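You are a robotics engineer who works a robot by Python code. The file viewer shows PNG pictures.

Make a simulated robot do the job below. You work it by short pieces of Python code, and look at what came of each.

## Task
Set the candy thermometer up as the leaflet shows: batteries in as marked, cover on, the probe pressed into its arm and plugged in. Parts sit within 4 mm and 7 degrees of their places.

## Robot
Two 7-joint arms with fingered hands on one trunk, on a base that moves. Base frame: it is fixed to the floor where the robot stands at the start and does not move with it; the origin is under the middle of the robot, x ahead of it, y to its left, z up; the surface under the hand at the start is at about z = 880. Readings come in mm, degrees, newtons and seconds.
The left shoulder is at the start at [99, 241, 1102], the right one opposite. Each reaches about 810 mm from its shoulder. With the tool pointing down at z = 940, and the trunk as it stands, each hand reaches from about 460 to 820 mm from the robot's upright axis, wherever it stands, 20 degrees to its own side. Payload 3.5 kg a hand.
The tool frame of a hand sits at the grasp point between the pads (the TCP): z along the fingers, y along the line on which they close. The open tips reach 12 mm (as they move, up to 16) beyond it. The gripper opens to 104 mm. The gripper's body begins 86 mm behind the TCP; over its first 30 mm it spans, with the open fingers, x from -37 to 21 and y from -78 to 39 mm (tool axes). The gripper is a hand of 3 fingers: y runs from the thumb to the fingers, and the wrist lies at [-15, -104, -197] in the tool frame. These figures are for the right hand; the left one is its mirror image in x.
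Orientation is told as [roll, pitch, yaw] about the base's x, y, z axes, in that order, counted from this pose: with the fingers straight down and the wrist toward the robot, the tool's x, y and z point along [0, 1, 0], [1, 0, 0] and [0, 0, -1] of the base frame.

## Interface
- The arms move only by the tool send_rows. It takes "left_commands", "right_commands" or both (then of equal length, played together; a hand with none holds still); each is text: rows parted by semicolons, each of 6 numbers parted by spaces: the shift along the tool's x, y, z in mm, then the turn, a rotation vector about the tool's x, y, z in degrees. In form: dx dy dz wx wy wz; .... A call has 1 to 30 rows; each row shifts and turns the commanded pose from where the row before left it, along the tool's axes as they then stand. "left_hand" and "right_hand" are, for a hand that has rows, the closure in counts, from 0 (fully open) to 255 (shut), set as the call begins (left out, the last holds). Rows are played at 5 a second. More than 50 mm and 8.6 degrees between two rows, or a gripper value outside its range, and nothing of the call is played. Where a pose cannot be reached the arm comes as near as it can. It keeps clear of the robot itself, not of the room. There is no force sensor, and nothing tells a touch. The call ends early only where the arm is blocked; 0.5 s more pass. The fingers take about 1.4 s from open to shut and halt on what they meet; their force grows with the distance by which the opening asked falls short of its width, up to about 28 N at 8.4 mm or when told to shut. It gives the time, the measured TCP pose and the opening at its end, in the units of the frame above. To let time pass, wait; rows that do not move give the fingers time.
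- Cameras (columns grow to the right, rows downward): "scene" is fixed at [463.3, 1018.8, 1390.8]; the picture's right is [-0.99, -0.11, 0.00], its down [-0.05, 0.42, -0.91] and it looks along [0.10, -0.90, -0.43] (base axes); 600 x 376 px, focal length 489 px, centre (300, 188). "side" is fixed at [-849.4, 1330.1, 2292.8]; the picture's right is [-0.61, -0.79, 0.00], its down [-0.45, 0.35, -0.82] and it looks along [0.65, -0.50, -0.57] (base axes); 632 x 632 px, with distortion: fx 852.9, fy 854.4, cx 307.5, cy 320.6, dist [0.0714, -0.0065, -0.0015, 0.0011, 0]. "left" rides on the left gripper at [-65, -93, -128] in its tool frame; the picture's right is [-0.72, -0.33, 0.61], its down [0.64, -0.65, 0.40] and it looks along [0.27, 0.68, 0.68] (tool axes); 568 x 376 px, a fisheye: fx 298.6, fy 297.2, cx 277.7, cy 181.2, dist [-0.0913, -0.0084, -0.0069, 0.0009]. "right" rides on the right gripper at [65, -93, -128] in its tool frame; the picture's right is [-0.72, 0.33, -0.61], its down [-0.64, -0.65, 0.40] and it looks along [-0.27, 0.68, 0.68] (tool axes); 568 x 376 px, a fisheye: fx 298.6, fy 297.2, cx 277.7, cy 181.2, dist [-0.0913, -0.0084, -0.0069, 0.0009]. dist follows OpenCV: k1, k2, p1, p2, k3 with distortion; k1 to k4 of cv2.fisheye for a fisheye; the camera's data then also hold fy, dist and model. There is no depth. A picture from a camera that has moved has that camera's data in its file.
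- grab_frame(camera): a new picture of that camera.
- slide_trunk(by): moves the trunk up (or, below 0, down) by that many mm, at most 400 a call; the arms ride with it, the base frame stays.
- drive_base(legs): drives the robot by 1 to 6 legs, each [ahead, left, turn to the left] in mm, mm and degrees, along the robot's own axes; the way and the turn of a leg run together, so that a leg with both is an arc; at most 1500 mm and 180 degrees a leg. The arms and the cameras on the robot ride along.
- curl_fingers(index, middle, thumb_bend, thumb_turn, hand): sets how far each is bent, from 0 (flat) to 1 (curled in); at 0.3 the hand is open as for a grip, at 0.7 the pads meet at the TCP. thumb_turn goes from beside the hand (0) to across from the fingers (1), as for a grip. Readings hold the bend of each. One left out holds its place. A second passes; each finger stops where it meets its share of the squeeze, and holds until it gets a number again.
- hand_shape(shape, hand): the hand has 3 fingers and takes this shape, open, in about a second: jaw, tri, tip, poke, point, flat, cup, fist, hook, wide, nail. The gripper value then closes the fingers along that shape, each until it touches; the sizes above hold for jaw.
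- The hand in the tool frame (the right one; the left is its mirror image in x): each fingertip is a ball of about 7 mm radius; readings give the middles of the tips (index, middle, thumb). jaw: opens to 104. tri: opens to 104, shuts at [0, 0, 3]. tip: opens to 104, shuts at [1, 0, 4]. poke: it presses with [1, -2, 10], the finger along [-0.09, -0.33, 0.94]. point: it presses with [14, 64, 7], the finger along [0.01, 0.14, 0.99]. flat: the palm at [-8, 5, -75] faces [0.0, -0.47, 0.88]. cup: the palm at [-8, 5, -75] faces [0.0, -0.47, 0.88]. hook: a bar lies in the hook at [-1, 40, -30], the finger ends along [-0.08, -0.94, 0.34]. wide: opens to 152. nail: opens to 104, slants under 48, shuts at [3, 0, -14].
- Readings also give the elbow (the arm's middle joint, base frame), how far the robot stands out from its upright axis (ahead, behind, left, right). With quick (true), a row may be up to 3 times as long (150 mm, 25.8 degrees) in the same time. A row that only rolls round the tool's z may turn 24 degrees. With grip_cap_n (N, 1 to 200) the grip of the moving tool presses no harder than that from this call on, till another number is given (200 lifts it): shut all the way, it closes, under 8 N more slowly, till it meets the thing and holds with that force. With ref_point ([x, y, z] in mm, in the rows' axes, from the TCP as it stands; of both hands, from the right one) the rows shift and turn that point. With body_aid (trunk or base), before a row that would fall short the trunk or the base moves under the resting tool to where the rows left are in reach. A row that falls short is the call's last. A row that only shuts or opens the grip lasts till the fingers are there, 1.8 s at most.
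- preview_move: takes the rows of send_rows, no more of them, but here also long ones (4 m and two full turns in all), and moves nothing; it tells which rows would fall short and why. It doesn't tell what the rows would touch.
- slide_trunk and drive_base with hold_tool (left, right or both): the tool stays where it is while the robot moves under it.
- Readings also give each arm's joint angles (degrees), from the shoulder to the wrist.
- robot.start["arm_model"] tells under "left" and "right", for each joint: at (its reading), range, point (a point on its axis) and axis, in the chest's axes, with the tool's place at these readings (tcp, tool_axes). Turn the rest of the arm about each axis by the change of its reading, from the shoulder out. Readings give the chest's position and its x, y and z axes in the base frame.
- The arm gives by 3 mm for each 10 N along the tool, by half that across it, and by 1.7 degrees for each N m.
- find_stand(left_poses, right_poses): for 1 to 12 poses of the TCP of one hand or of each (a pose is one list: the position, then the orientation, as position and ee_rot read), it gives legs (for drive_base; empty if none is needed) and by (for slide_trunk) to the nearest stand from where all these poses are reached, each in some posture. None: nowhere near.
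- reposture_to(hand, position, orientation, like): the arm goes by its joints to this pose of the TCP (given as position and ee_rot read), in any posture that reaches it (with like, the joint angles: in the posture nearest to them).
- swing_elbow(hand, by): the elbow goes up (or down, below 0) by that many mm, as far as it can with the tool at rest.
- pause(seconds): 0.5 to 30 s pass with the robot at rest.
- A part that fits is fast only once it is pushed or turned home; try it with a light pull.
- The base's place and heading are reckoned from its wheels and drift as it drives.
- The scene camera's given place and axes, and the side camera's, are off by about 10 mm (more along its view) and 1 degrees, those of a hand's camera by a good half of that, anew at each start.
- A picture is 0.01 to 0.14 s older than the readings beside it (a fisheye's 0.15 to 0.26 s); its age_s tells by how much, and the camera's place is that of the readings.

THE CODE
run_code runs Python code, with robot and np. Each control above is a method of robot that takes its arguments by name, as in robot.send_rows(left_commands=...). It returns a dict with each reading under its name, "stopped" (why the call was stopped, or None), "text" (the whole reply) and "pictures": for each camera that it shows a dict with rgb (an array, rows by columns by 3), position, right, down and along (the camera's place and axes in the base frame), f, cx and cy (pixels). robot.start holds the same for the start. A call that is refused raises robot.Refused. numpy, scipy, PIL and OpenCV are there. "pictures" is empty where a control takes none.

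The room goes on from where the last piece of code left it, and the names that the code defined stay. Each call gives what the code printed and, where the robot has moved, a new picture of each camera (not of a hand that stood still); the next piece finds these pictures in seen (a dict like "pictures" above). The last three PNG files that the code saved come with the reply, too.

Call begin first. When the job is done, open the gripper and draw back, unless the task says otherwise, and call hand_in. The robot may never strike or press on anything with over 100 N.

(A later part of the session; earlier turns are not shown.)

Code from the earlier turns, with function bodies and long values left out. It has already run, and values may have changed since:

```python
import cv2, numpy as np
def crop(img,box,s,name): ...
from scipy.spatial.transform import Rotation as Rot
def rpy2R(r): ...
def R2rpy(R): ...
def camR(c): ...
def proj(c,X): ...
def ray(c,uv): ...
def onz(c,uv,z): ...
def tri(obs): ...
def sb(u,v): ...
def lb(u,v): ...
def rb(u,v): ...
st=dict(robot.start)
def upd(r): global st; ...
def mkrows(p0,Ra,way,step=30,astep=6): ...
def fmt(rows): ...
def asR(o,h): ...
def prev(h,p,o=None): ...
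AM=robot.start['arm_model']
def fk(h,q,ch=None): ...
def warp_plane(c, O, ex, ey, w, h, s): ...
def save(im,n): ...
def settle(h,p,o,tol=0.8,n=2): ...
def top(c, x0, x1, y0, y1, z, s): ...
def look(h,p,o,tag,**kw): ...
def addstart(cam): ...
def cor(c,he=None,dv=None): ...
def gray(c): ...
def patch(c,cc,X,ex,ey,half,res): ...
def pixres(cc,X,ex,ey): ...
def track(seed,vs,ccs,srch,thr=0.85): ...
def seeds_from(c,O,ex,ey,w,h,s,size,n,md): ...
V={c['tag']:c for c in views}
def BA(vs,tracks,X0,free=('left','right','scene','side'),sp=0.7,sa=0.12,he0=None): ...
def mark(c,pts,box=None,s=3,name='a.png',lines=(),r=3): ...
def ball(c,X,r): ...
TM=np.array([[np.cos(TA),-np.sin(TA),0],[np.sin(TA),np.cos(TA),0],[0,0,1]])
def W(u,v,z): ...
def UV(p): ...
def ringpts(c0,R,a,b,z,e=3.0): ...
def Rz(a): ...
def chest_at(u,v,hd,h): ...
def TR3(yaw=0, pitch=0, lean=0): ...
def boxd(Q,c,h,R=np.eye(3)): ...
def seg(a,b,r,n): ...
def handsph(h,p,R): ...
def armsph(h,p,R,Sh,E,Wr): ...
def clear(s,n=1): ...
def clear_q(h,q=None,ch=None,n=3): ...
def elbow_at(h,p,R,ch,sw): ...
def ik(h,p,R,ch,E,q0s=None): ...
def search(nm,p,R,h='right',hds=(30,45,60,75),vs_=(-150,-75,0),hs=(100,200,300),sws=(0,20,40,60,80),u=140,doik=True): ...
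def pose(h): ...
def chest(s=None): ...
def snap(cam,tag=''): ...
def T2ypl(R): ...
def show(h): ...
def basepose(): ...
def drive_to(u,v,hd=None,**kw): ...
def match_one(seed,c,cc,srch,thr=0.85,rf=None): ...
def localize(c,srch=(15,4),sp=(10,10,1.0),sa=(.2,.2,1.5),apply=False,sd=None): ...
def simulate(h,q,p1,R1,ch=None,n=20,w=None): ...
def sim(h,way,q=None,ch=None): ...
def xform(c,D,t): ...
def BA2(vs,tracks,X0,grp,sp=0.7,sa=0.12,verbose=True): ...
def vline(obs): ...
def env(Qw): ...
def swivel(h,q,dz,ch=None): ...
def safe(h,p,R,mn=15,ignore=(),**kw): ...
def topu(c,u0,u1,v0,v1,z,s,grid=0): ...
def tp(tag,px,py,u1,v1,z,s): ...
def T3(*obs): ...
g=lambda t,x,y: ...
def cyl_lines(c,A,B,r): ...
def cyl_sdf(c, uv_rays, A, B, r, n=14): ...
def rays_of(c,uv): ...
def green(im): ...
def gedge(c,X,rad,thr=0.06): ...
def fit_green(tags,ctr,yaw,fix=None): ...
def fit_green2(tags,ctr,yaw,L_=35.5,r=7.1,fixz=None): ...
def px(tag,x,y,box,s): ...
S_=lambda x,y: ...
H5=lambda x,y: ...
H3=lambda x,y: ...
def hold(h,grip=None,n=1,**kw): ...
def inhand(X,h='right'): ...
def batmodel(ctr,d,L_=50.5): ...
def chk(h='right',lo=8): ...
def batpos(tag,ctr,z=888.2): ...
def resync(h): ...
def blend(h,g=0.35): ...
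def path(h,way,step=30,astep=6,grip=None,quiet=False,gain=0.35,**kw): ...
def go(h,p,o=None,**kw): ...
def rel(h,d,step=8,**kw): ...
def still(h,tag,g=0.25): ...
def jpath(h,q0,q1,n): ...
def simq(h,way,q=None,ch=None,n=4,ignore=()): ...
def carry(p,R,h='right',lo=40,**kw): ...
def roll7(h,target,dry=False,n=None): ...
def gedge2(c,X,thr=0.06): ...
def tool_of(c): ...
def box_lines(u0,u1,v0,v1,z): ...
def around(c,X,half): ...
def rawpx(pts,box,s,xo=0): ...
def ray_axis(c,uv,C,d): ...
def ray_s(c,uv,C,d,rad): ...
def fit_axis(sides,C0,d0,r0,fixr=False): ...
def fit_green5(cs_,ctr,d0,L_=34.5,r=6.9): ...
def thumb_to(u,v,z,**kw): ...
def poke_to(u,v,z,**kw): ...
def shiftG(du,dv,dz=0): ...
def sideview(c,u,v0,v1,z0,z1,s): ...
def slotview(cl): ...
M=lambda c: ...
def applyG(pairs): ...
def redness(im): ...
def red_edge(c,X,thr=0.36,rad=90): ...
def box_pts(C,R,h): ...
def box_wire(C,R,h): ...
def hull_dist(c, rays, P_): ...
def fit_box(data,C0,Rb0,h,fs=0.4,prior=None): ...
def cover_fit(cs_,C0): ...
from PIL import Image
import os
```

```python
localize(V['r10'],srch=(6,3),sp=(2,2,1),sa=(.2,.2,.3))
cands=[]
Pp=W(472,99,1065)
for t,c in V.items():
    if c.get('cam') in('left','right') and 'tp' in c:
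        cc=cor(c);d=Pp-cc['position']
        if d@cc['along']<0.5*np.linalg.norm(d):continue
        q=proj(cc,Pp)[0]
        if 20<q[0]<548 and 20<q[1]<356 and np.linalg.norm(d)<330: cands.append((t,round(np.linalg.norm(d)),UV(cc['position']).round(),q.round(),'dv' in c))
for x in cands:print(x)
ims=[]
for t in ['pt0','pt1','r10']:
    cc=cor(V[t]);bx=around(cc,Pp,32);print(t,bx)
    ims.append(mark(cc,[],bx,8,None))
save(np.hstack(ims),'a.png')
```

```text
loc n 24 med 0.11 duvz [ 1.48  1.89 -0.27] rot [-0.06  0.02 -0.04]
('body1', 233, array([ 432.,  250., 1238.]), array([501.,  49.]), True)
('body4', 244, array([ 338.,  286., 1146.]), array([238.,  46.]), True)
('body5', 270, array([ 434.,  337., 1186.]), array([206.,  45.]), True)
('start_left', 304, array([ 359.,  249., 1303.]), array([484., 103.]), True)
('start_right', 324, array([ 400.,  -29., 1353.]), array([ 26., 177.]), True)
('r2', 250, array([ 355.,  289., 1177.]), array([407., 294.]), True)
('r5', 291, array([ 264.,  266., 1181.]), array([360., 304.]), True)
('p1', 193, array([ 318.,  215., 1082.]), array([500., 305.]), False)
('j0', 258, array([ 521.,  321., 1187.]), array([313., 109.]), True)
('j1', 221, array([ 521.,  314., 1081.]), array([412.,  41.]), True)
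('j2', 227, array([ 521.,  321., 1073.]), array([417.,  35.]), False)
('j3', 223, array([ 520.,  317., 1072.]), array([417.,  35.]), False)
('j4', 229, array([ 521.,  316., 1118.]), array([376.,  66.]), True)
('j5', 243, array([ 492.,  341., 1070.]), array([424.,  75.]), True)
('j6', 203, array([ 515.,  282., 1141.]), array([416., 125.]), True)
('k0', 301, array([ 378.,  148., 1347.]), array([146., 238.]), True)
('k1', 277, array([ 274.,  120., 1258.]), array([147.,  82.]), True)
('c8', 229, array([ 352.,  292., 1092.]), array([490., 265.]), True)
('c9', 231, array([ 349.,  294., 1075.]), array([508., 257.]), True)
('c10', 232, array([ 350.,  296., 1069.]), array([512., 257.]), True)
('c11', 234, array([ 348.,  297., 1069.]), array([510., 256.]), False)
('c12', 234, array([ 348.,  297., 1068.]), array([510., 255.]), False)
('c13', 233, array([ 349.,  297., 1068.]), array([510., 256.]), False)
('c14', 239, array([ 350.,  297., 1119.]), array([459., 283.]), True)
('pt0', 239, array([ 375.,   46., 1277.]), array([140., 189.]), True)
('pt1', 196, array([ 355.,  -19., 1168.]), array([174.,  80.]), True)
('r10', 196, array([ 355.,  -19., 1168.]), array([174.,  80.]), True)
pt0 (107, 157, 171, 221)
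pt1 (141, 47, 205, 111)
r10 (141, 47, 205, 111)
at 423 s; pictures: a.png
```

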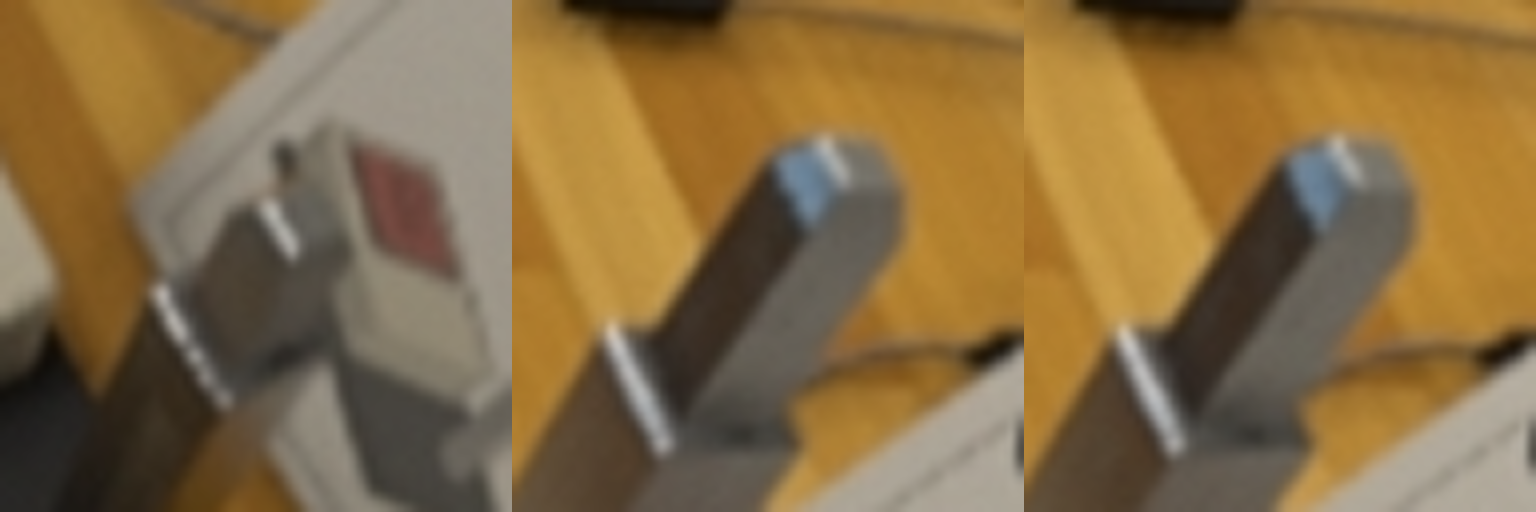

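```python
b0=(107,157,171,221);b1=(141,47,205,111)
A0=rawpx([(157,290),(228,403),(265,203),(295,252)],b0,8);A1=rawpx([(612,328),(668,452),(822,140),(846,186)],b1,8,512)
for a,b in zip(A0,A1):
    X,e=tri([(cor(V['pt0']),a),(cor(V['pt1']),b)]);print(UV(X).round(2),np.round(e,2))
def post_wire(u,v,zs,zt,ws=7,wp=5,wt=3,ch=4):
    L=[]
    for w,z in((ws,zs),(wp,zs),(wp,zt-ch),(wt,zt)):L+=box_lines(u-w,u+w,v-w,v+w,z)
    for a in(-1,1):
        for b in(-1,1):
            L.append([W(u+a*ws,v+b*ws,zs-30),W(u+a*ws,v+b*ws,zs)]);L.append([W(u+a*wp,v+b*wp,zs),W(u+a*wp,v+b*wp,zt-ch),W(u+a*wt,v+b*wt,zt)])
    return L
ims=[]
for t in ['j1','c8','k1','body4','j6','r2']:
    cc=cor(V[t]);bx=around(cc,Pp,32);print(t,bx)
    ims.append(mark(cc,[],bx,8,None))
save(np.vstack([np.hstack(ims[:3]),np.hstack(ims[3:])]),'a.png')
```

```text
[ 465.   105.3 1051.2] [0. 0.]
[ 466.    91.4 1050.3] [0. 0.]
[ 469.7  101.3 1076.9] [0.1 0.1]
[ 469.9   95.7 1076.7] [0. 0.]
j1 (379, 8, 443, 72)
c8 (457, 233, 521, 297)
k1 (115, 50, 179, 114)
body4 (205, 13, 269, 77)
j6 (383, 93, 447, 157)
r2 (374, 261, 438, 325)
at 423 s; pictures: a.png
```

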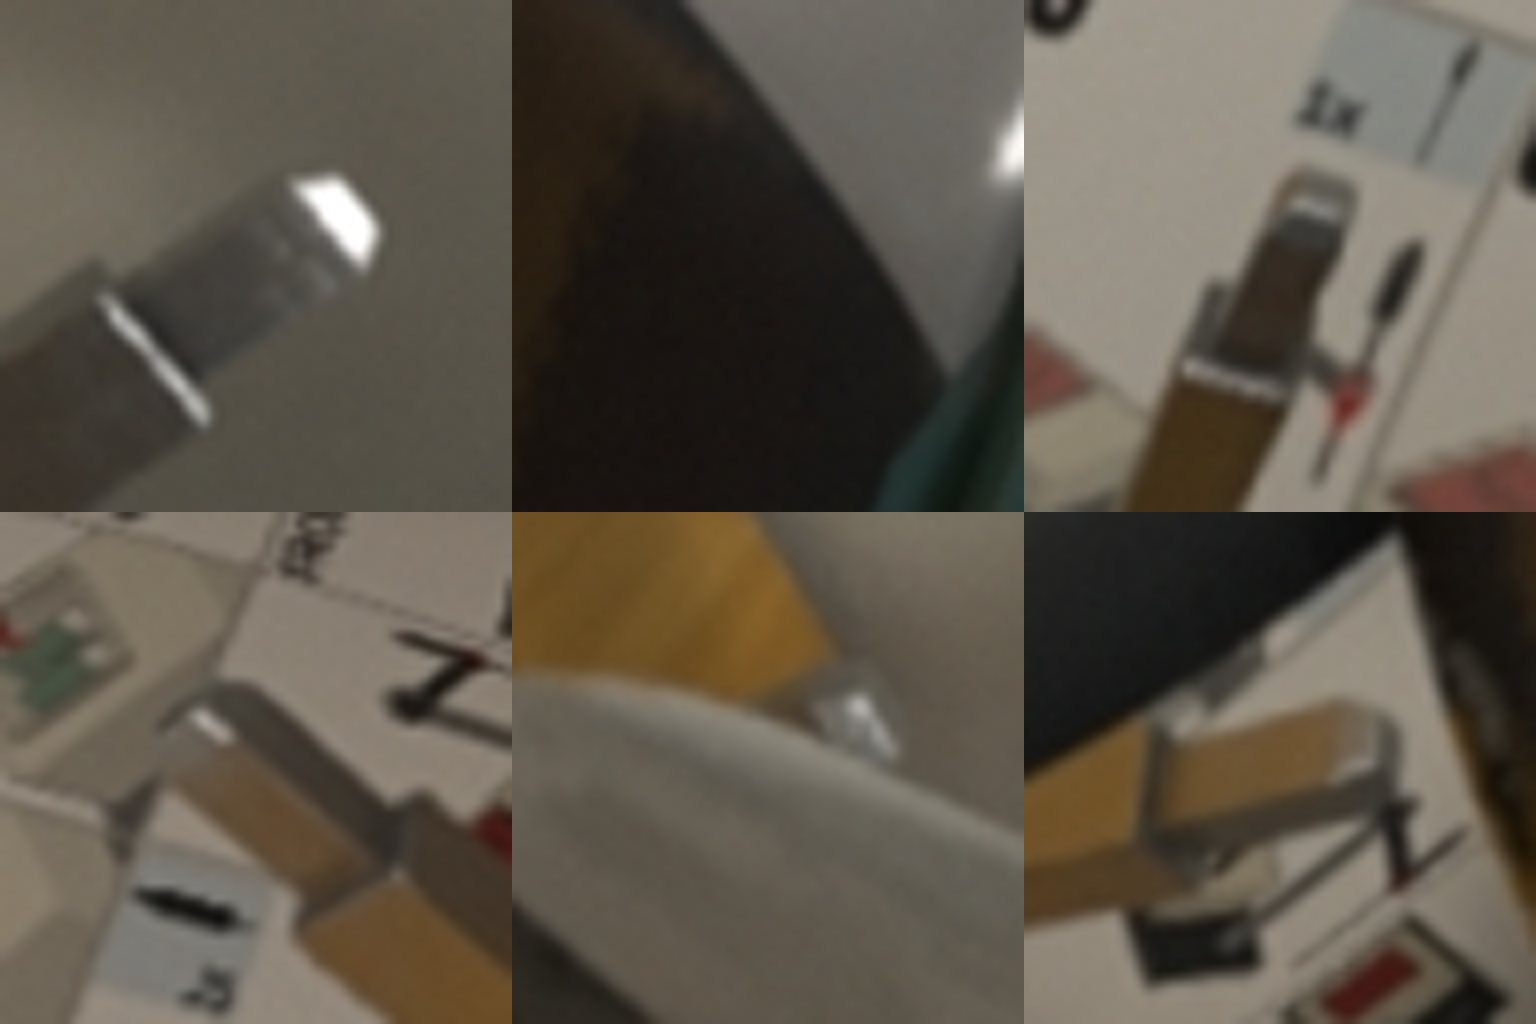

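```python
POST=[472.5,98.5,1051,1077]
def showpost(tags,P=None,s=8,extra=()):
    P=P or POST;ims=[]
    for t in tags:
        cc=cor(V[t]);bx=around(cc,Pp,32)
        ims.append(mark(cc,[],bx,s,None,lines=post_wire(*P)+list(extra)))
    while len(ims)%3:ims.append(ims[0]*0)
    save(np.vstack([np.hstack(ims[i:i+3]) for i in range(0,len(ims),3)]),'a.png')
showpost(['j1','pt1','k1','body4','pt0','r2'])
```

```text
at 423 s; pictures: a.png
```

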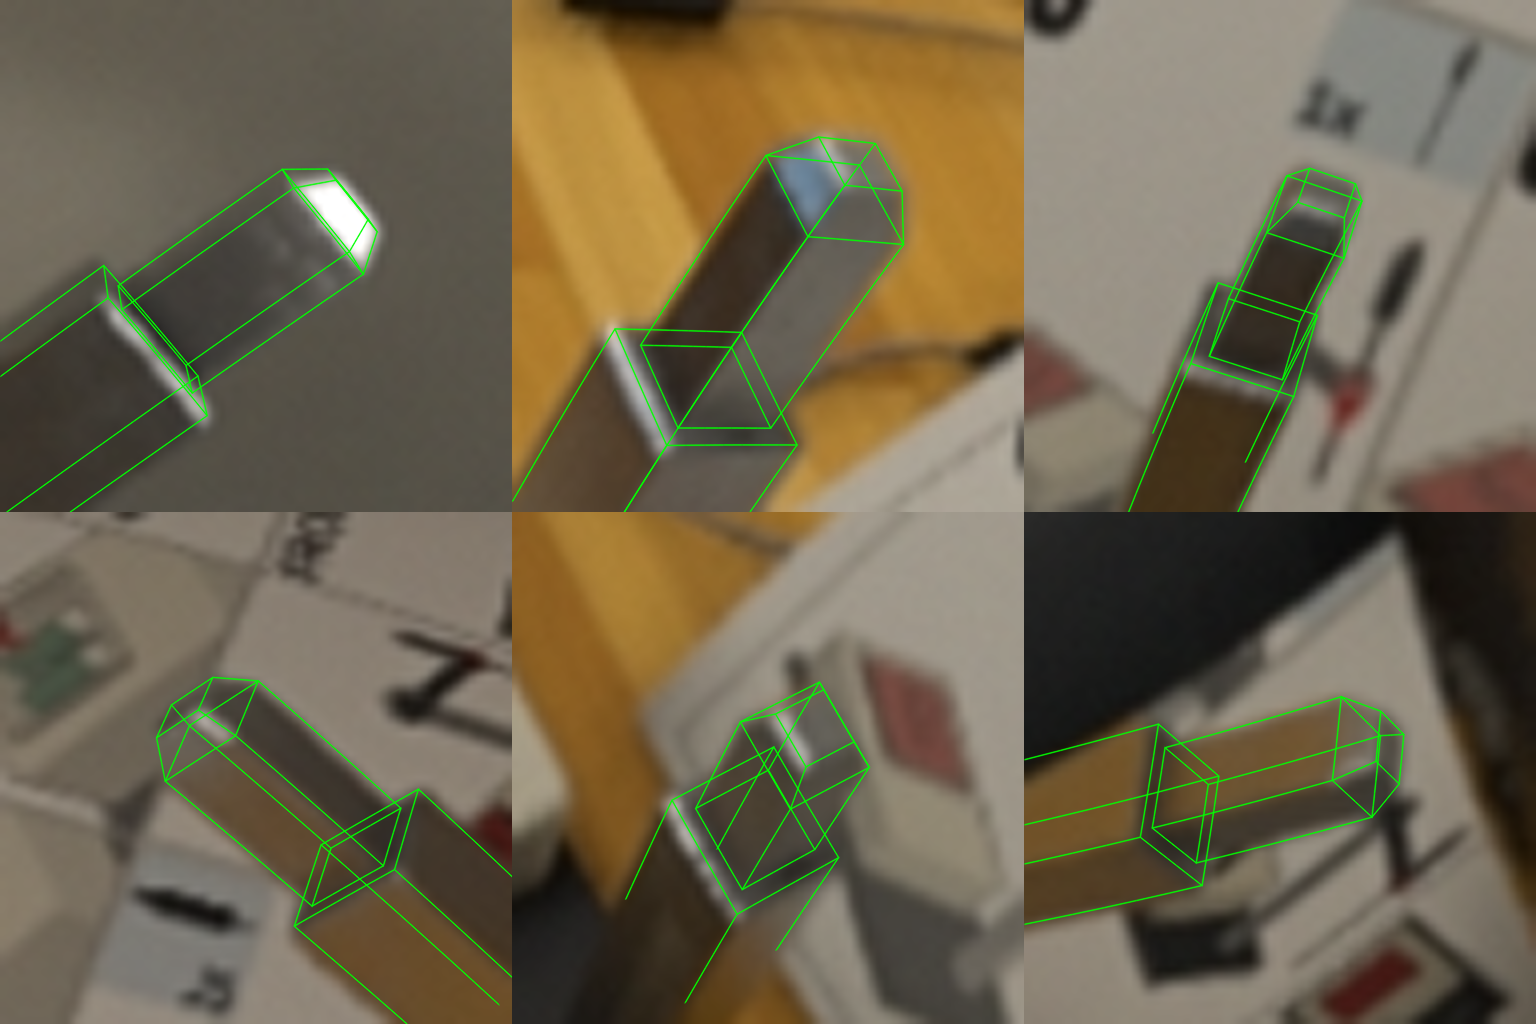

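```python
localize(V['l10'],srch=(6,3),sp=(2,2,1),sa=(.2,.2,.3))
for t in['a1','a2','l10']:print(t,V[t].get('dv'),UV(cor(V[t])['position']).round(1))
def arm_wire(C,R,hb=12.5,H=22,L=95,bw=5.5,b0=4,b1=16,rr=10.5,r0=0,r1=20,hole=5.3):
    # C: centre of the socket's bottom face; R columns: x toward the ring, y, z up
    T=lambda x,y,z:C+R@np.array([x,y,z],float)
    Ls=[]
    for w,z in((hb,0),(hb,H),(hole,H)):Ls.append([T(w,w,z),T(-w,w,z),T(-w,-w,z),T(w,-w,z),T(w,w,z)])
    for a in(-1,1):
        for b in(-1,1):Ls.append([T(a*hb,b*hb,0),T(a*hb,b*hb,H)])
        for z in(b0,b1):Ls.append([T(hb,a*bw,z),T(L-rr,a*bw,z)])
    th=np.radians(np.arange(0,361,15))
    for r_,z in((rr,r0),(rr,r1),(5.5,r1)):Ls.append([T(L+r_*np.cos(t),r_*np.sin(t),z) for t in th])
    return Ls
Ra=TM@Rot.from_euler('z',179,degrees=True).as_matrix();Ca=W(482,343,881)
ims=[]
for t in['a1','a2','l10']:
    cc=cor(V[t])
    row=[mark(cc,[],around(cc,Ca+Ra@np.array([x,0,10]),32),8,None,lines=arm_wire(Ca,Ra)) for x in(0,95)]
    ims.append(np.vstack(row))
save(np.hstack(ims),'a.png')
ims=[]
for t in['a1','a2','l10']:
    cc=cor(V[t])
    row=[(255*(mark(cc,[],around(cc,Ca+Ra@np.array([x,0,10]),32),8,None)/255.)**0.6).astype(np.uint8) for x in(0,95)]
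    ims.append(np.vstack(row))
save(np.hstack(ims),'b.png')
```

```text
loc n 5 med 0.19 duvz [-0.41  0.31  1.02] rot [-0.08 -0.08  0.  ]
a1 [ 0.2 -0.3 -0.9 -0.  -0.  -0.1] [ 357.5  428.9 1098.5]
a2 [-0.7  0.3  1.6 -0.1 -0.  -0. ] [ 381.   348.2 1105.3]
l10 [-0.4  0.3  1.  -0.1 -0.1  0. ] [ 381.2  348.2 1104.7]
at 423 s; pictures: a.png, b.png
```

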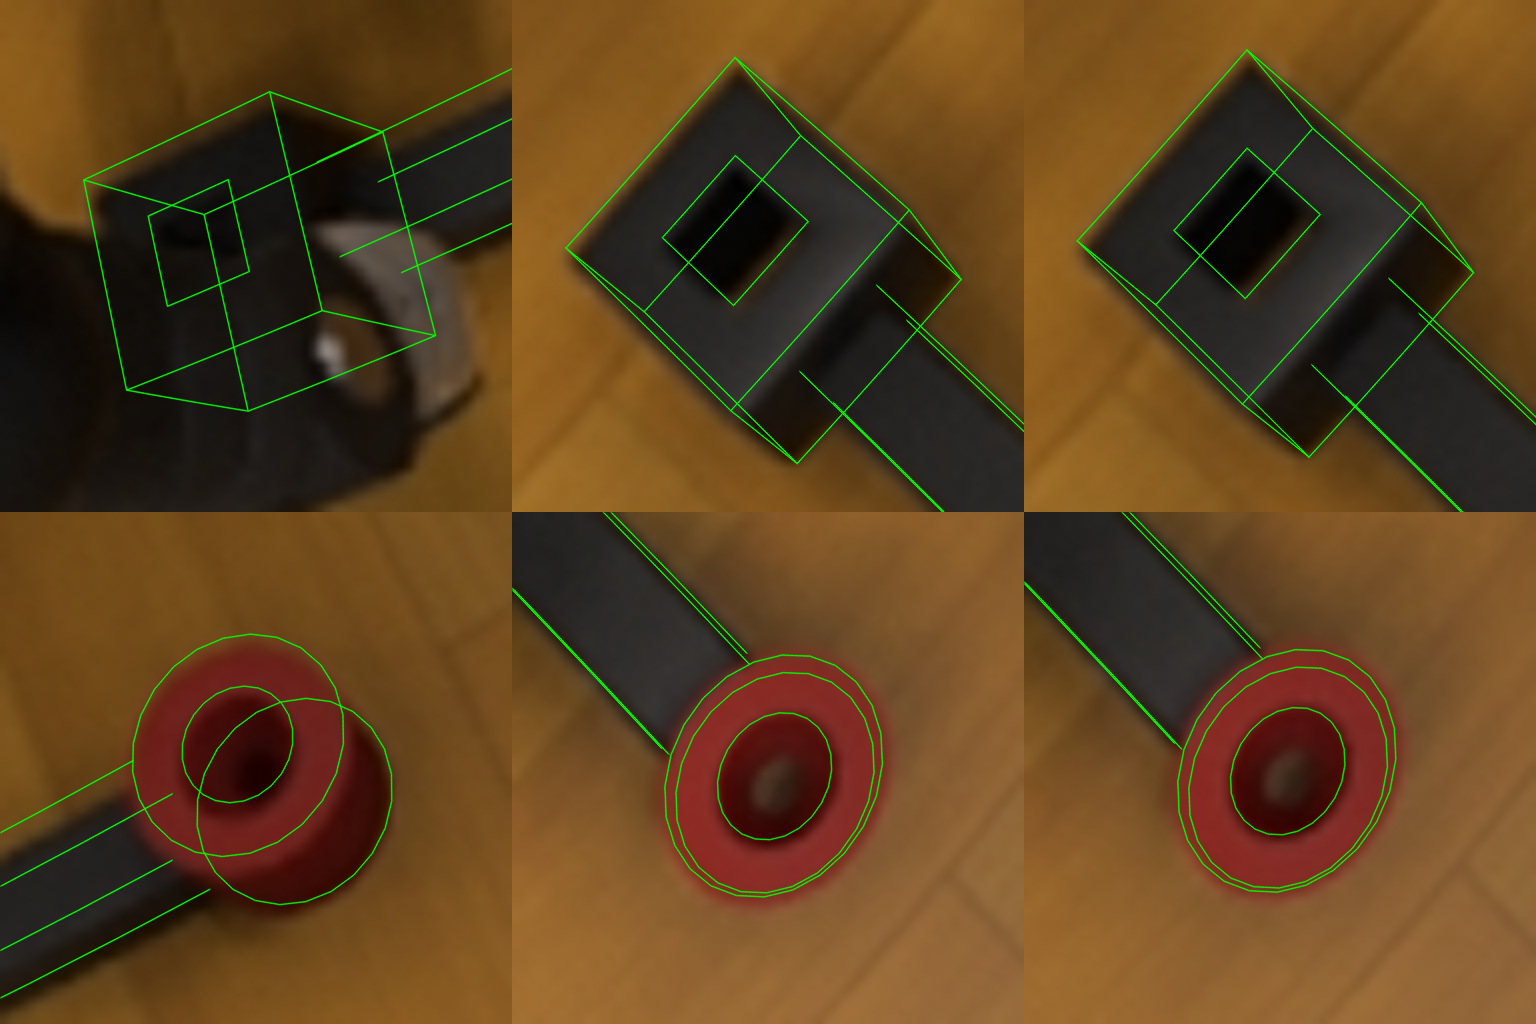

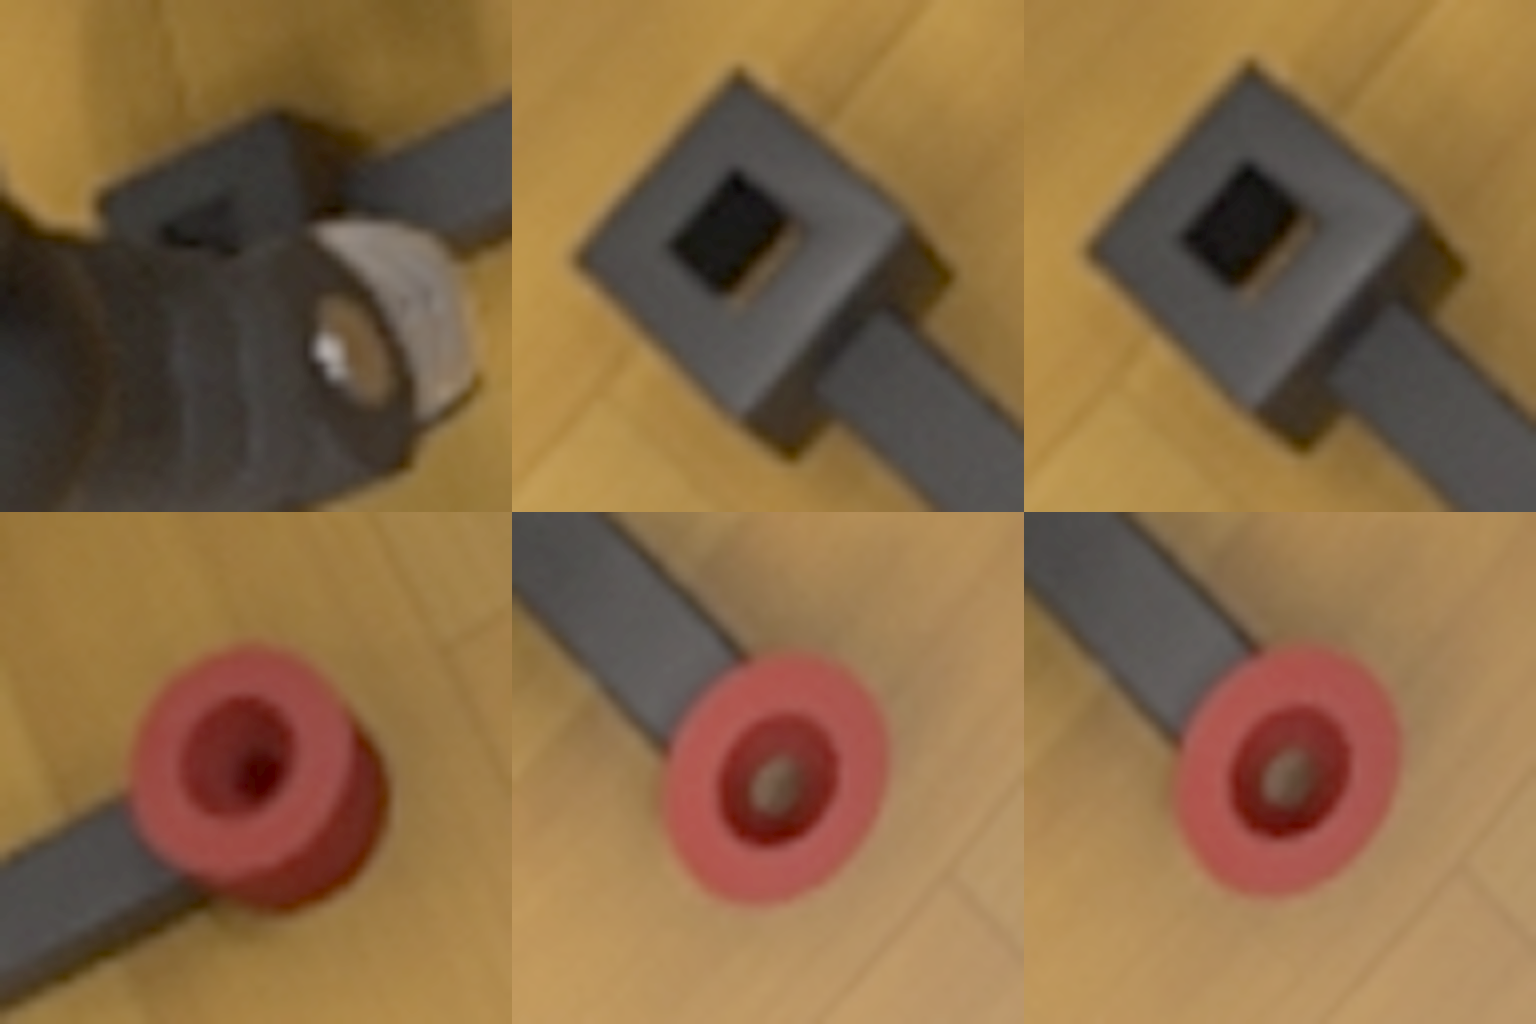

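```python
AW=dict(hb=12,H=21,L=95,bw=5.3,b0=2,b1=14,rr=11,r0=0,r1=18,hole=5.2)
Rg=TR3(-90.8,-3,0)
q=sim('left',[(W(480,360,990),TR3(-50,0,0)),(W(480,343.2,960),Rg),(W(480,343.2,896),Rg),(W(480,343.2,1000),Rg),(W(460,280,1110),TR3(-45,-3,0)),(W(472.5,97,1110),TR3(0,-3,0)),(W(472.5,97,1066),TR3(0,-3,0))])
print(st['left_joint angles'],AM['left']['range'])
print(st['chest'] if 'chest' in st else [k for k in st.keys()])
```

```text
sim [480. 360. 990.] [ 56.  30. -40.  86.  65. -75. -20.] err 0 elb [ 180.  560. 1107.] min (102, 'table', 'fing') end [(105, 'body', 'fing'), (136, 'table', 'fing')]
 sim [480.  343.2 960. ] [ 64.  19. -43.  55.  84. -88. -74.] err 0 elb [ 222.  509. 1131.] min (68, 'body', 'fing') end [(68, 'body', 'fing'), (104, 'table', 'fing')]
 sim [480.  343.2 896. ] [ 61.  16. -44.  45.  83. -82. -83.] err 0 elb [ 220.  492. 1115.] min (24, 'body', 'fing') end [(24, 'body', 'fing'), (40, 'table', 'fing')]
 sim [ 480.   343.2 1000. ] [ 67.  20. -42.  59.  86. -91. -69.] err 0 elb [ 227.  515. 1145.] min (26, 'body', 'fing') end [(105, 'body', 'fing'), (144, 'table', 'fing')]
 sim [ 460.  280. 1110.] [ 67.  24. -42.  98.  62. -86.   4.] err 0 elb [ 220.  533. 1149.] min (109, 'body', 'fing') end [(154, 'post', 'fing'), (160, 'wedge', 'fing')]
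 sim [ 472.5   97.  1110. ] [  76.  -12.  -59.   78.   23. -101.   59.] err 0 elb [ 257.  345. 1183.] min (65, 'post', 'fing') end [(65, 'post', 'fing'), (139, 'leaf', 'fing')]
 sim [ 472.5   97.  1066. ] [ 72. -10. -62.  79.  21. -97.  61.] err 0 elb [ 250.  351. 1158.] min (27, 'post', 'fing') end [(27, 'post', 'fing'), (117, 'leaf', 'fing')]
[48.5, 32.0, -40.2, 96.4, 39.1, -80.9, 23.4] [[-66.0, 170.0], [-23.0, 147.0], [-147.0, 147.0], [2.0, 144.0], [-164.0, 164.0], [-115.0, 115.0], [-172.0, 172.0]]
['stopped', 'text', 't', 'left_position', 'left_ee_rot', 'left_gripper_width', 'left_shape', 'left_bend', 'left_fingertips', 'left_joint angles', 'left_elbow', 'right_position', 'right_ee_rot', 'right_gripper_width', 'right_shape', 'right_bend', 'right_fingertips', 'right_joint angles', 'right_elbow', 'trunk travel left (down, up)', 'robot x, y, heading', 'stands out', 'chest position', 'chest axes', 'pictures', 'arm_model', "right joints allow a turn about the tool's z of", 'stopped in row 4 (right hand)', 'taken', "left joints allow a turn about the tool's z of"]
at 423 s; pictures: none, as the robot has not moved
```

```python
CAMT={'right':(np.array([65,-93,-128.]),np.array([[-0.72,0.33,-0.61],[-0.64,-0.65,0.40],[-0.27,0.68,0.68]]).T),'left':(np.array([-65,-93,-128.]),np.array([[-0.72,-0.33,0.61],[0.64,-0.65,0.40],[0.27,0.68,0.68]]).T)}
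def vcam(h,p,R):
    o,Rc=CAMT[h];u_,_,v_=np.linalg.svd(Rc);Rc=R@(u_@v_)
    d={k:V['r10'][k] for k in('f','fy','cx','cy','dist','model','rgb')};d.update(position=p+R@o,right=Rc[:,0],down=Rc[:,1],along=Rc[:,2]);return d
def obs_pose(h,cam,ypl,targets):
    R=TR3(*ypl);p=cam-R@CAMT[h][0];c=vcam(h,p,R)
    print('ypl',ypl,'tcp',UV(p).round(),'px',proj(c,targets).round().tolist());return p,R
for ypl in[(0,-25,0),(15,-25,0),(30,-25,0),(10,-35,0)]:
    p,R=obs_pose('right',W(320,-20,1085),ypl,[W(472.5,98.5,1070),W(472,3,1070),W(430,161,931),W(446,229,935)])
    sim('right',[(p,R)])
```

```text
ypl (0, -25, 0) tcp [ 458.  -85. 1008.] px [[132.0, -32.0], [237.0, 45.0], [-7.0, 103.0], [-4.0, 63.0]]
 sim [ 458.4  -85.  1008.3] [  62.   71.  -80.  132. -164.   65.  -93.] err 54 elb [ 145. -340. 1198.] min (49, 'rwall', 'elbow') end [(49, 'rwall', 'elbow'), (119, 'table', 'fing')]
ypl (15, -25, 0) tcp [ 470.  -47. 1008.] px [[186.0, 0.0], [293.0, 96.0], [29.0, 109.0], [31.0, 65.0]]
 sim [ 470.5  -47.  1008.3] [  61.   70.  -77.  126. -164.   48. -105.] err 28 elb [ 149. -337. 1194.] min (52, 'rwall', 'elbow') end [(52, 'rwall', 'elbow'), (113, 'leaf', 'fing')]
ypl (30, -25, 0) tcp [ 472.   -7. 1008.] px [[244.0, 43.0], [347.0, 152.0], [73.0, 128.0], [76.0, 83.0]]
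 sim [ 472.3   -7.1 1008.3] [  65.   67.  -79.  121. -160.   33. -119.] err 0 elb [ 162. -330. 1194.] min (59, 'rwall', 'elbow') end [(59, 'rwall', 'elbow'), (76, 'post', 'fing')]
ypl (10, -35, 0) tcp [ 479.  -58. 1033.] px [[135.0, 22.0], [239.0, 115.0], [-6.0, 137.0], [-3.0, 92.0]]
 sim [ 478.6  -58.  1033.5] [  41.   69.  -57.  131. -164.   54. -101.] err 93 elb [ 127. -338. 1164.] min (49, 'rwall', 'elbow') end [(51, 'rwall', 'elbow'), (121, 'post', 'fing')]
at 423 s; pictures: none, as the robot has not moved
```

```python
def ring_clear(h,p,R):
    # distance of the hand's spheres to the beam's place
    q=simulate(h,st[h+'_joint angles'],p,R)[-1][0];p_,R_,pts,_=fk(h,q);S=armsph(h,p_,R_,pts[1],pts[3],pts[5])
    return S
for cam,ypl in[((290,-40,1100),(30,-20,0)),((300,-90,1100),(45,-20,0)),((280,-20,1110),(30,-20,0)),((290,-60,1110),(40,-20,0))]:
    p,R=obs_pose('right',W(*cam),ypl,[W(472.5,98.5,1070),W(472,3,1070),W(430,161,931),W(446,229,935)])
    sim('right',[(p,R)])
```

```text
ypl (30, -20, 0) tcp [ 436.  -31. 1012.] px [[253.0, 39.0], [335.0, 129.0], [103.0, 108.0], [103.0, 68.0]]
 sim [ 436.1  -30.7 1011.5] [  69.   74.  -83.  127. -151.   36. -124.] err 0 elb [ 137. -347. 1217.] min (42, 'rwall', 'elbow') end [(42, 'rwall', 'elbow'), (97, 'post', 'fing')]
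ypl (45, -20, 0) tcp [ 439.  -43. 1012.] px [[274.0, 51.0], [336.0, 127.0], [138.0, 106.0], [145.0, 74.0]]
 sim [ 438.7  -43.2 1011.5] [  76.   77.  -89.  118. -109.   20. -172.] err 0 elb [ 131. -352. 1231.] min (37, 'rwall', 'elbow') end [(37, 'rwall', 'elbow'), (106, 'post', 'fing')]
ypl (30, -20, 0) tcp [ 426.  -11. 1022.] px [[265.0, 66.0], [346.0, 163.0], [112.0, 130.0], [110.0, 86.0]]
 sim [ 426.1  -10.7 1021.5] [  70.   72.  -82.  131. -153.   41. -121.] err 0 elb [ 146. -343. 1215.] min (46, 'rwall', 'elbow') end [(46, 'rwall', 'elbow'), (79, 'post', 'fing')]
ypl (40, -20, 0) tcp [ 432.  -25. 1022.] px [[270.0, 66.0], [339.0, 154.0], [128.0, 121.0], [132.0, 84.0]]
 sim [ 432.3  -25.5 1021.5] [  74.   76.  -85.  124. -132.   27. -146.] err 0 elb [ 134. -350. 1227.] min (39, 'rwall', 'elbow') end [(39, 'rwall', 'elbow'), (90, 'post', 'fing')]
at 423 s; pictures: none, as the robot has not moved
```

```python
sim('right',[(W(402,-25,1032),TR3(28,-17,0))])
safe('right',W(402,-25,1032),TR3(28,-17,0),step=20)
safe('left',W(480,360,985),TR3(-50,0,0),step=25)
safe('left',W(480,343.2,935),Rg,step=20)
c=still('left','g1');localize(c,srch=(6,3),sp=(2,2,1),sa=(.2,.2,.3))
Ra=TM@Rot.from_euler('z',179.2,degrees=True).as_matrix();Ca=W(481.6,343.2,881)
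mark(cor(c),[],None,2,'a.png',lines=arm_wire(Ca,Ra,**AW))
print(st['left_fingertips'])
```

```text
sim [ 402.  -25. 1032.] [  73.   76.  -83.  136. -148.   45. -122.] err 0 elb [ 130. -352. 1228.] min (37, 'rwall', 'elbow') end [(37, 'rwall', 'elbow'), (99, 'post', 'fing')]
right uvz [ 400.1  -24.6 1032.9] ypl [ 28.1 -17.2  -0.2] w 36.1 J [  72.   77.  -82.  137. -148.   46. -122.] elb [ 128. -353. 1228.] [(36, 'rwall', 'elbow'), (100, 'post', 'fing'), (166, 'table', 'fing')]
left uvz [479.1 359.2 984.1] ypl [-49.7  -0.    0.2] w 43.5 J [ 55.  30. -40.  86.  65. -75. -20.] elb [ 180.  560. 1107.] [(99, 'body', 'fing'), (130, 'table', 'fing'), (172, 'leaf', 'fing')]
left uvz [479.5 343.7 936. ] ypl [-90.7  -3.1  -0.1] w 43.5 J [ 63.  18. -43.  52.  84. -86. -77.] elb [ 223.  504. 1125.] [(48, 'body', 'fing'), (80, 'table', 'fing'), (150, 'leaf', 'fing')]
loc n 9 med 0.08 duvz [-0.67 -0.22 -0.49] rot [ 0.    0.07 -0.05]
[[-6.6, 27.9, 3.9], [10.2, 28.0, 3.5], [1.1, -28.4, 2.4]]
at 429 s; pictures: scene, right, left, side, a.png
```

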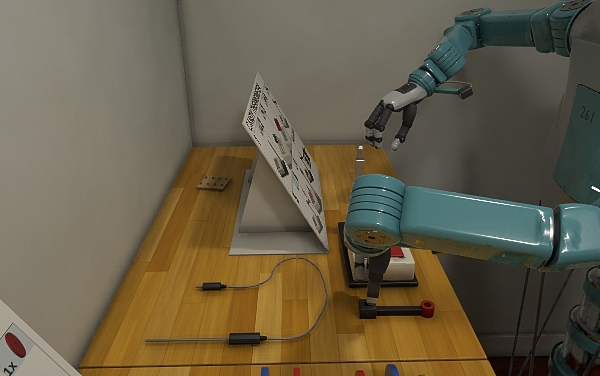

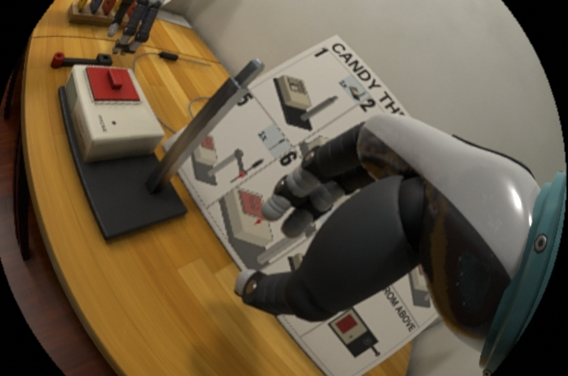

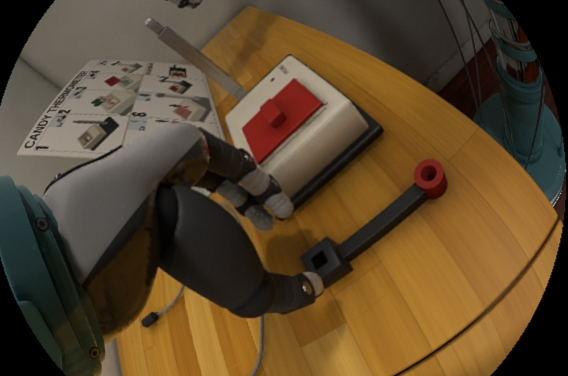

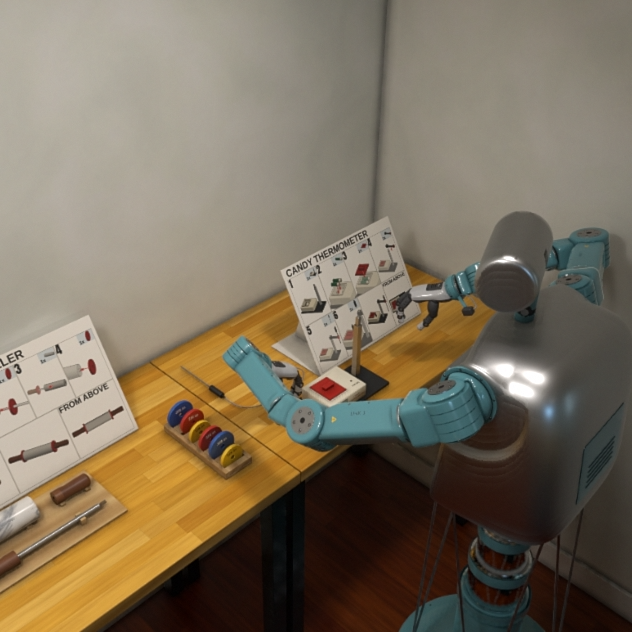

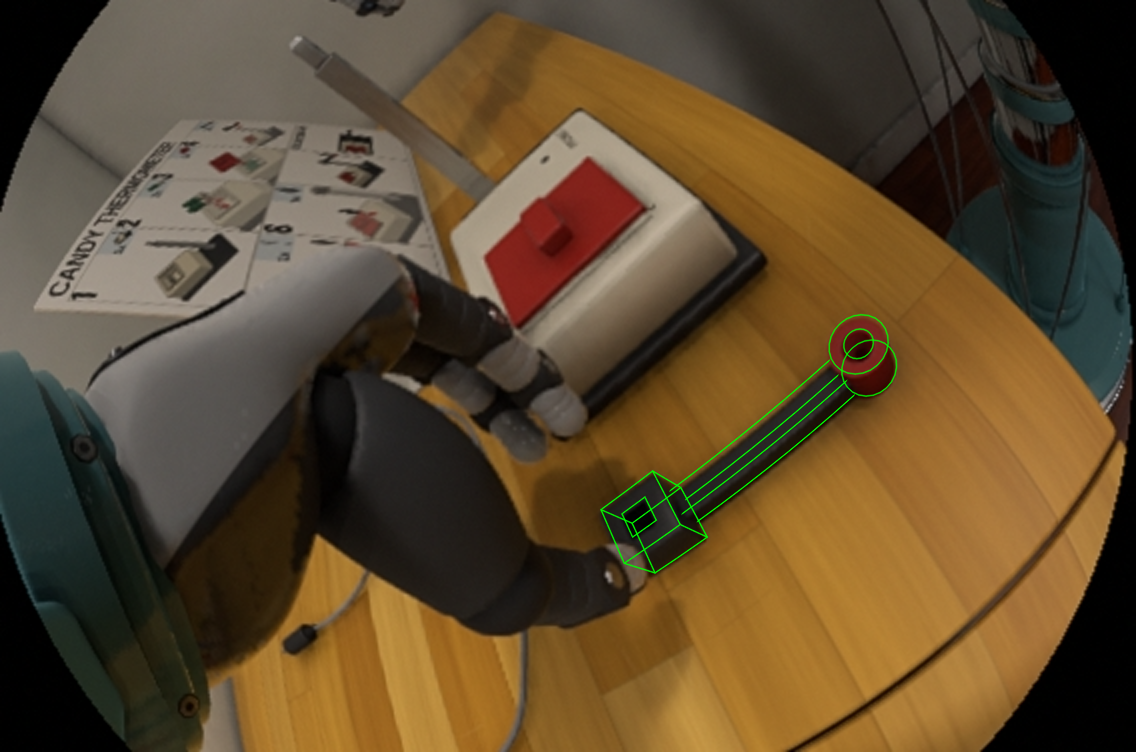

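```python
safe('left',W(480.3,343.2,896),Rg,step=10,ignore=('table',))
c=still('left','g2');localize(c,srch=(6,3),sp=(2,2,1),sa=(.2,.2,.3))
tp,tR=tool_of(c);print('tool',UV(tp).round(2),T2ypl(tR),'block in tool',(tR.T@(Ca+[0,0,10.5]-tp)).round(2))
cc=cor(c);mark(cc,[],around(cc,Ca+Ra@np.array([40,0,10]),110),4,'a.png',lines=arm_wire(Ca,Ra,**AW))
```

```text
left uvz [482.4 343.  895.4] ypl [-90.6  -2.6  -0.2] w 43.5 J [ 62.  16. -43.  44.  82. -83. -83.] elb [ 220.  488. 1120.] [(24, 'body', 'fing'), (40, 'table', 'fing'), (140, 'leaf', 'fing')]
loc n 7 med 0.10 duvz [ 6.84 -0.71 -0.25] rot [ 0.02  0.07 -1.17]
tool [489.2 342.3 895.1] [-91.8  -2.6  -0.3] block in tool [-7.6 -0.9  3.6]
at 431 s; pictures: scene, left, side, a.png
```

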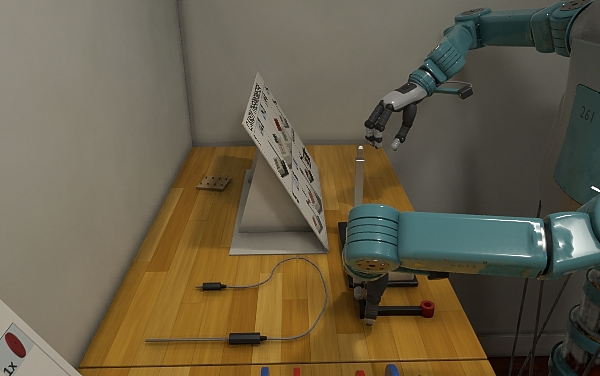

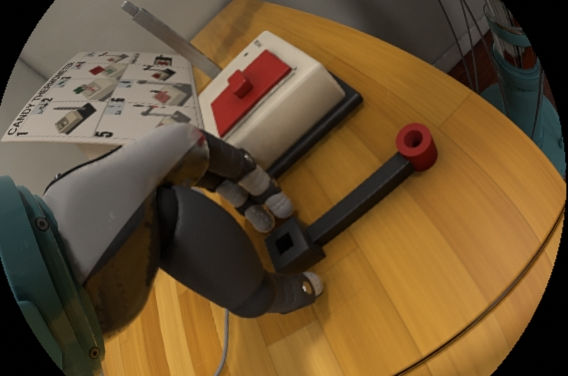

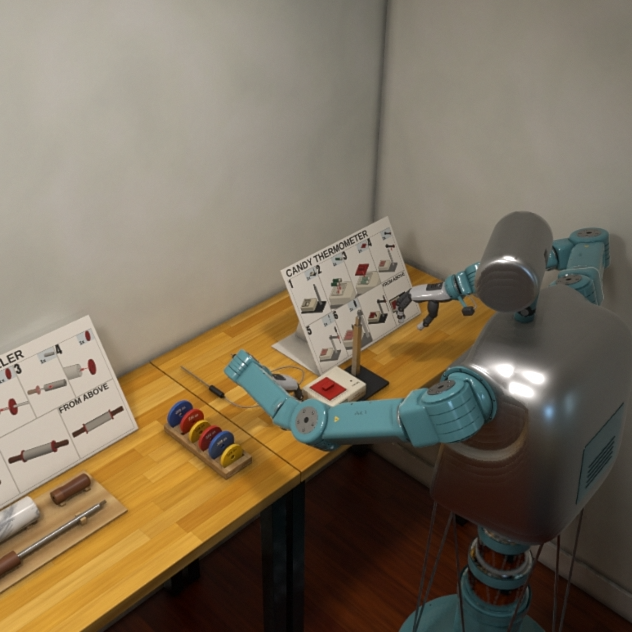

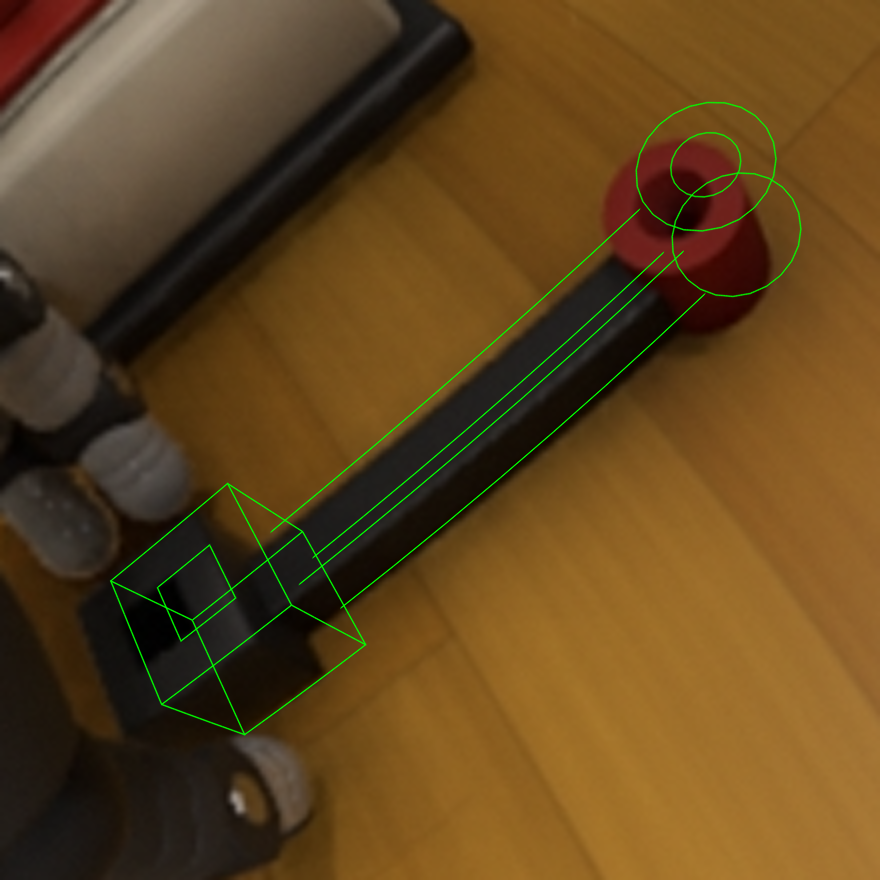

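```python
c=V['g2'];c['dv']=np.zeros(6)
tp,tR=tool_of(c);print('tool',UV(tp).round(2),T2ypl(tR),'block in tool',(tR.T@(Ca+[0,0,10.5]-tp)).round(2))
cc=cor(c);bx=around(cc,Ca+Ra@np.array([40,0,10]),110);print(bx)
im=mark(cc,[],bx,5,None,lines=arm_wire(Ca,Ra,**AW));save((255*(im/255.)**0.6).astype(np.uint8),'a.png')
```

```text
tool [482.4 343.  895.4] [-90.6  -2.6  -0.2] block in tool [-0.8 -0.4  3.9]
(237, 96, 457, 316)
at 431 s; pictures: a.png
```

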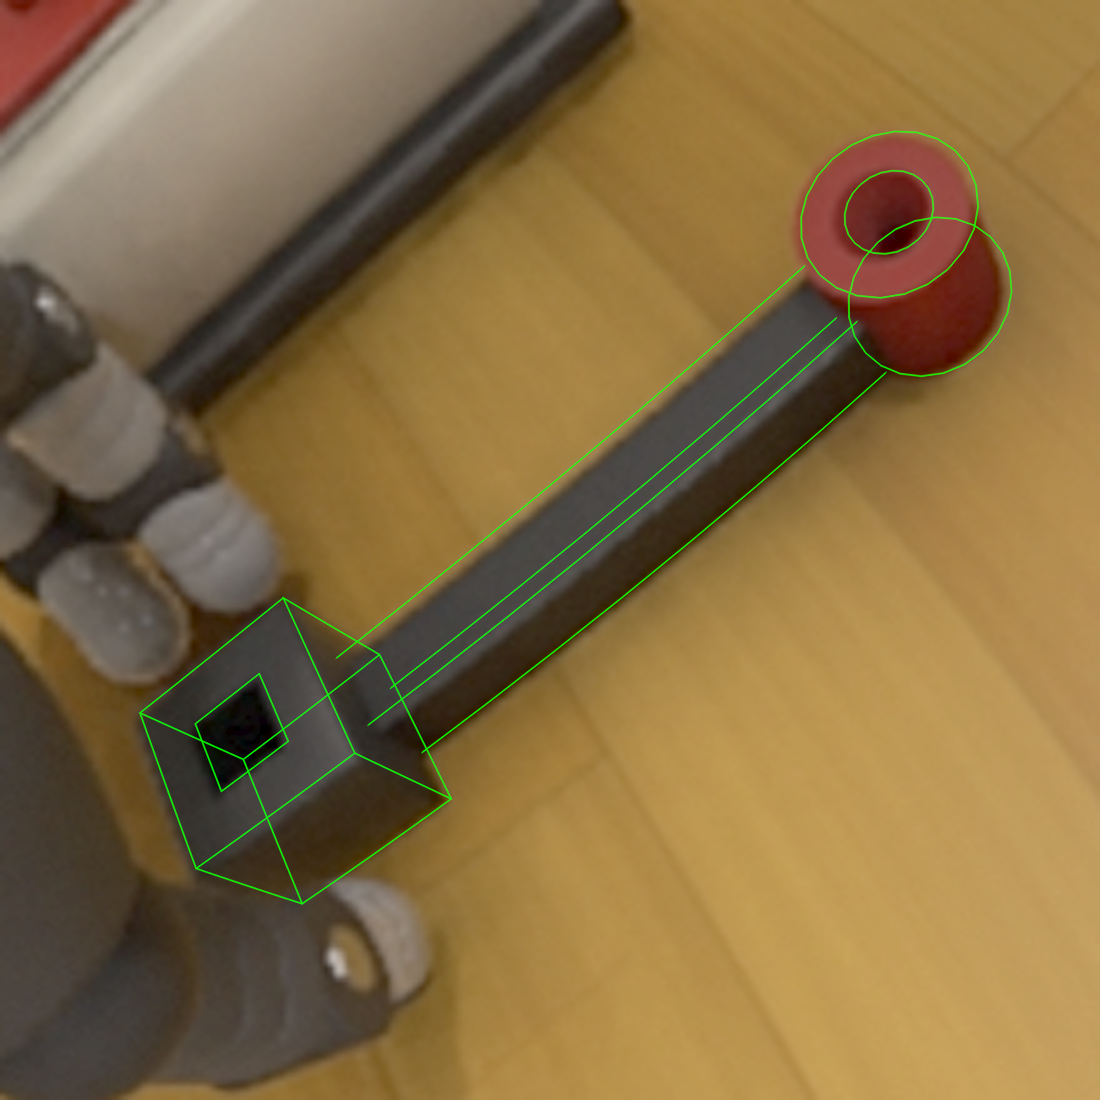

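```python
rel('left',[-1.8,0,0],gain=0)
hold('left',255,n=1,grip_cap_n=8)
hold('left',255,n=3,grip_cap_n=200)
rel('left',[0,0,20],step=7,gain=0)
c=still('left','g3');c['dv']=np.zeros(6)
tp,tR=tool_of(c);print('tool',UV(tp).round(2),T2ypl(tR),st['left_gripper_width'],st['left_fingertips'])
Cb=tp+tR@np.array([1.7,0,3.9])-[0,0,10.5]
cc=cor(c);bx=around(cc,Cb+Ra@np.array([40,0,10]),110);print(bx)
im=mark(cc,[],bx,5,None,lines=arm_wire(Cb,Ra,**AW));save((255*(im/255.)**0.6).astype(np.uint8),'a.png')
```

```text
left uvz [481.  342.3 896.7] ypl [-90.6  -2.6  -0.2] w 43.5 J [ 61.  16. -43.  46.  82. -83. -82.] elb [ 221.  494. 1114.] [(24, 'body', 'fing'), (42, 'table', 'fing'), (140, 'leaf', 'fing')]
left w 24.2 [[-5.9, 16.6, 3.9], [11.2, 18.1, 3.2], [0.5, -19.8, 3.0]]
left w 20.1 [[-6.8, 16.4, 4.3], [10.6, 17.1, 3.1], [0.0, -18.6, 2.0]]
left uvz [480.9 343.1 915.8] ypl [-90.6  -2.6  -0.2] w 19.2 J [ 62.  17. -43.  50.  82. -84. -79.] elb [ 220.  499. 1118.] [(34, 'body', 'fing'), (60, 'table', 'fing'), (146, 'leaf', 'fing')]
tool [480.9 343.1 915.6] [-90.6  -2.6  -0.2] 19.2 [[-6.8, 16.4, 4.3], [10.3, 16.5, 3.7], [0.0, -18.6, 2.0]]
(232, 97, 452, 317)
at 436 s; pictures: scene, left, side, a.png
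```

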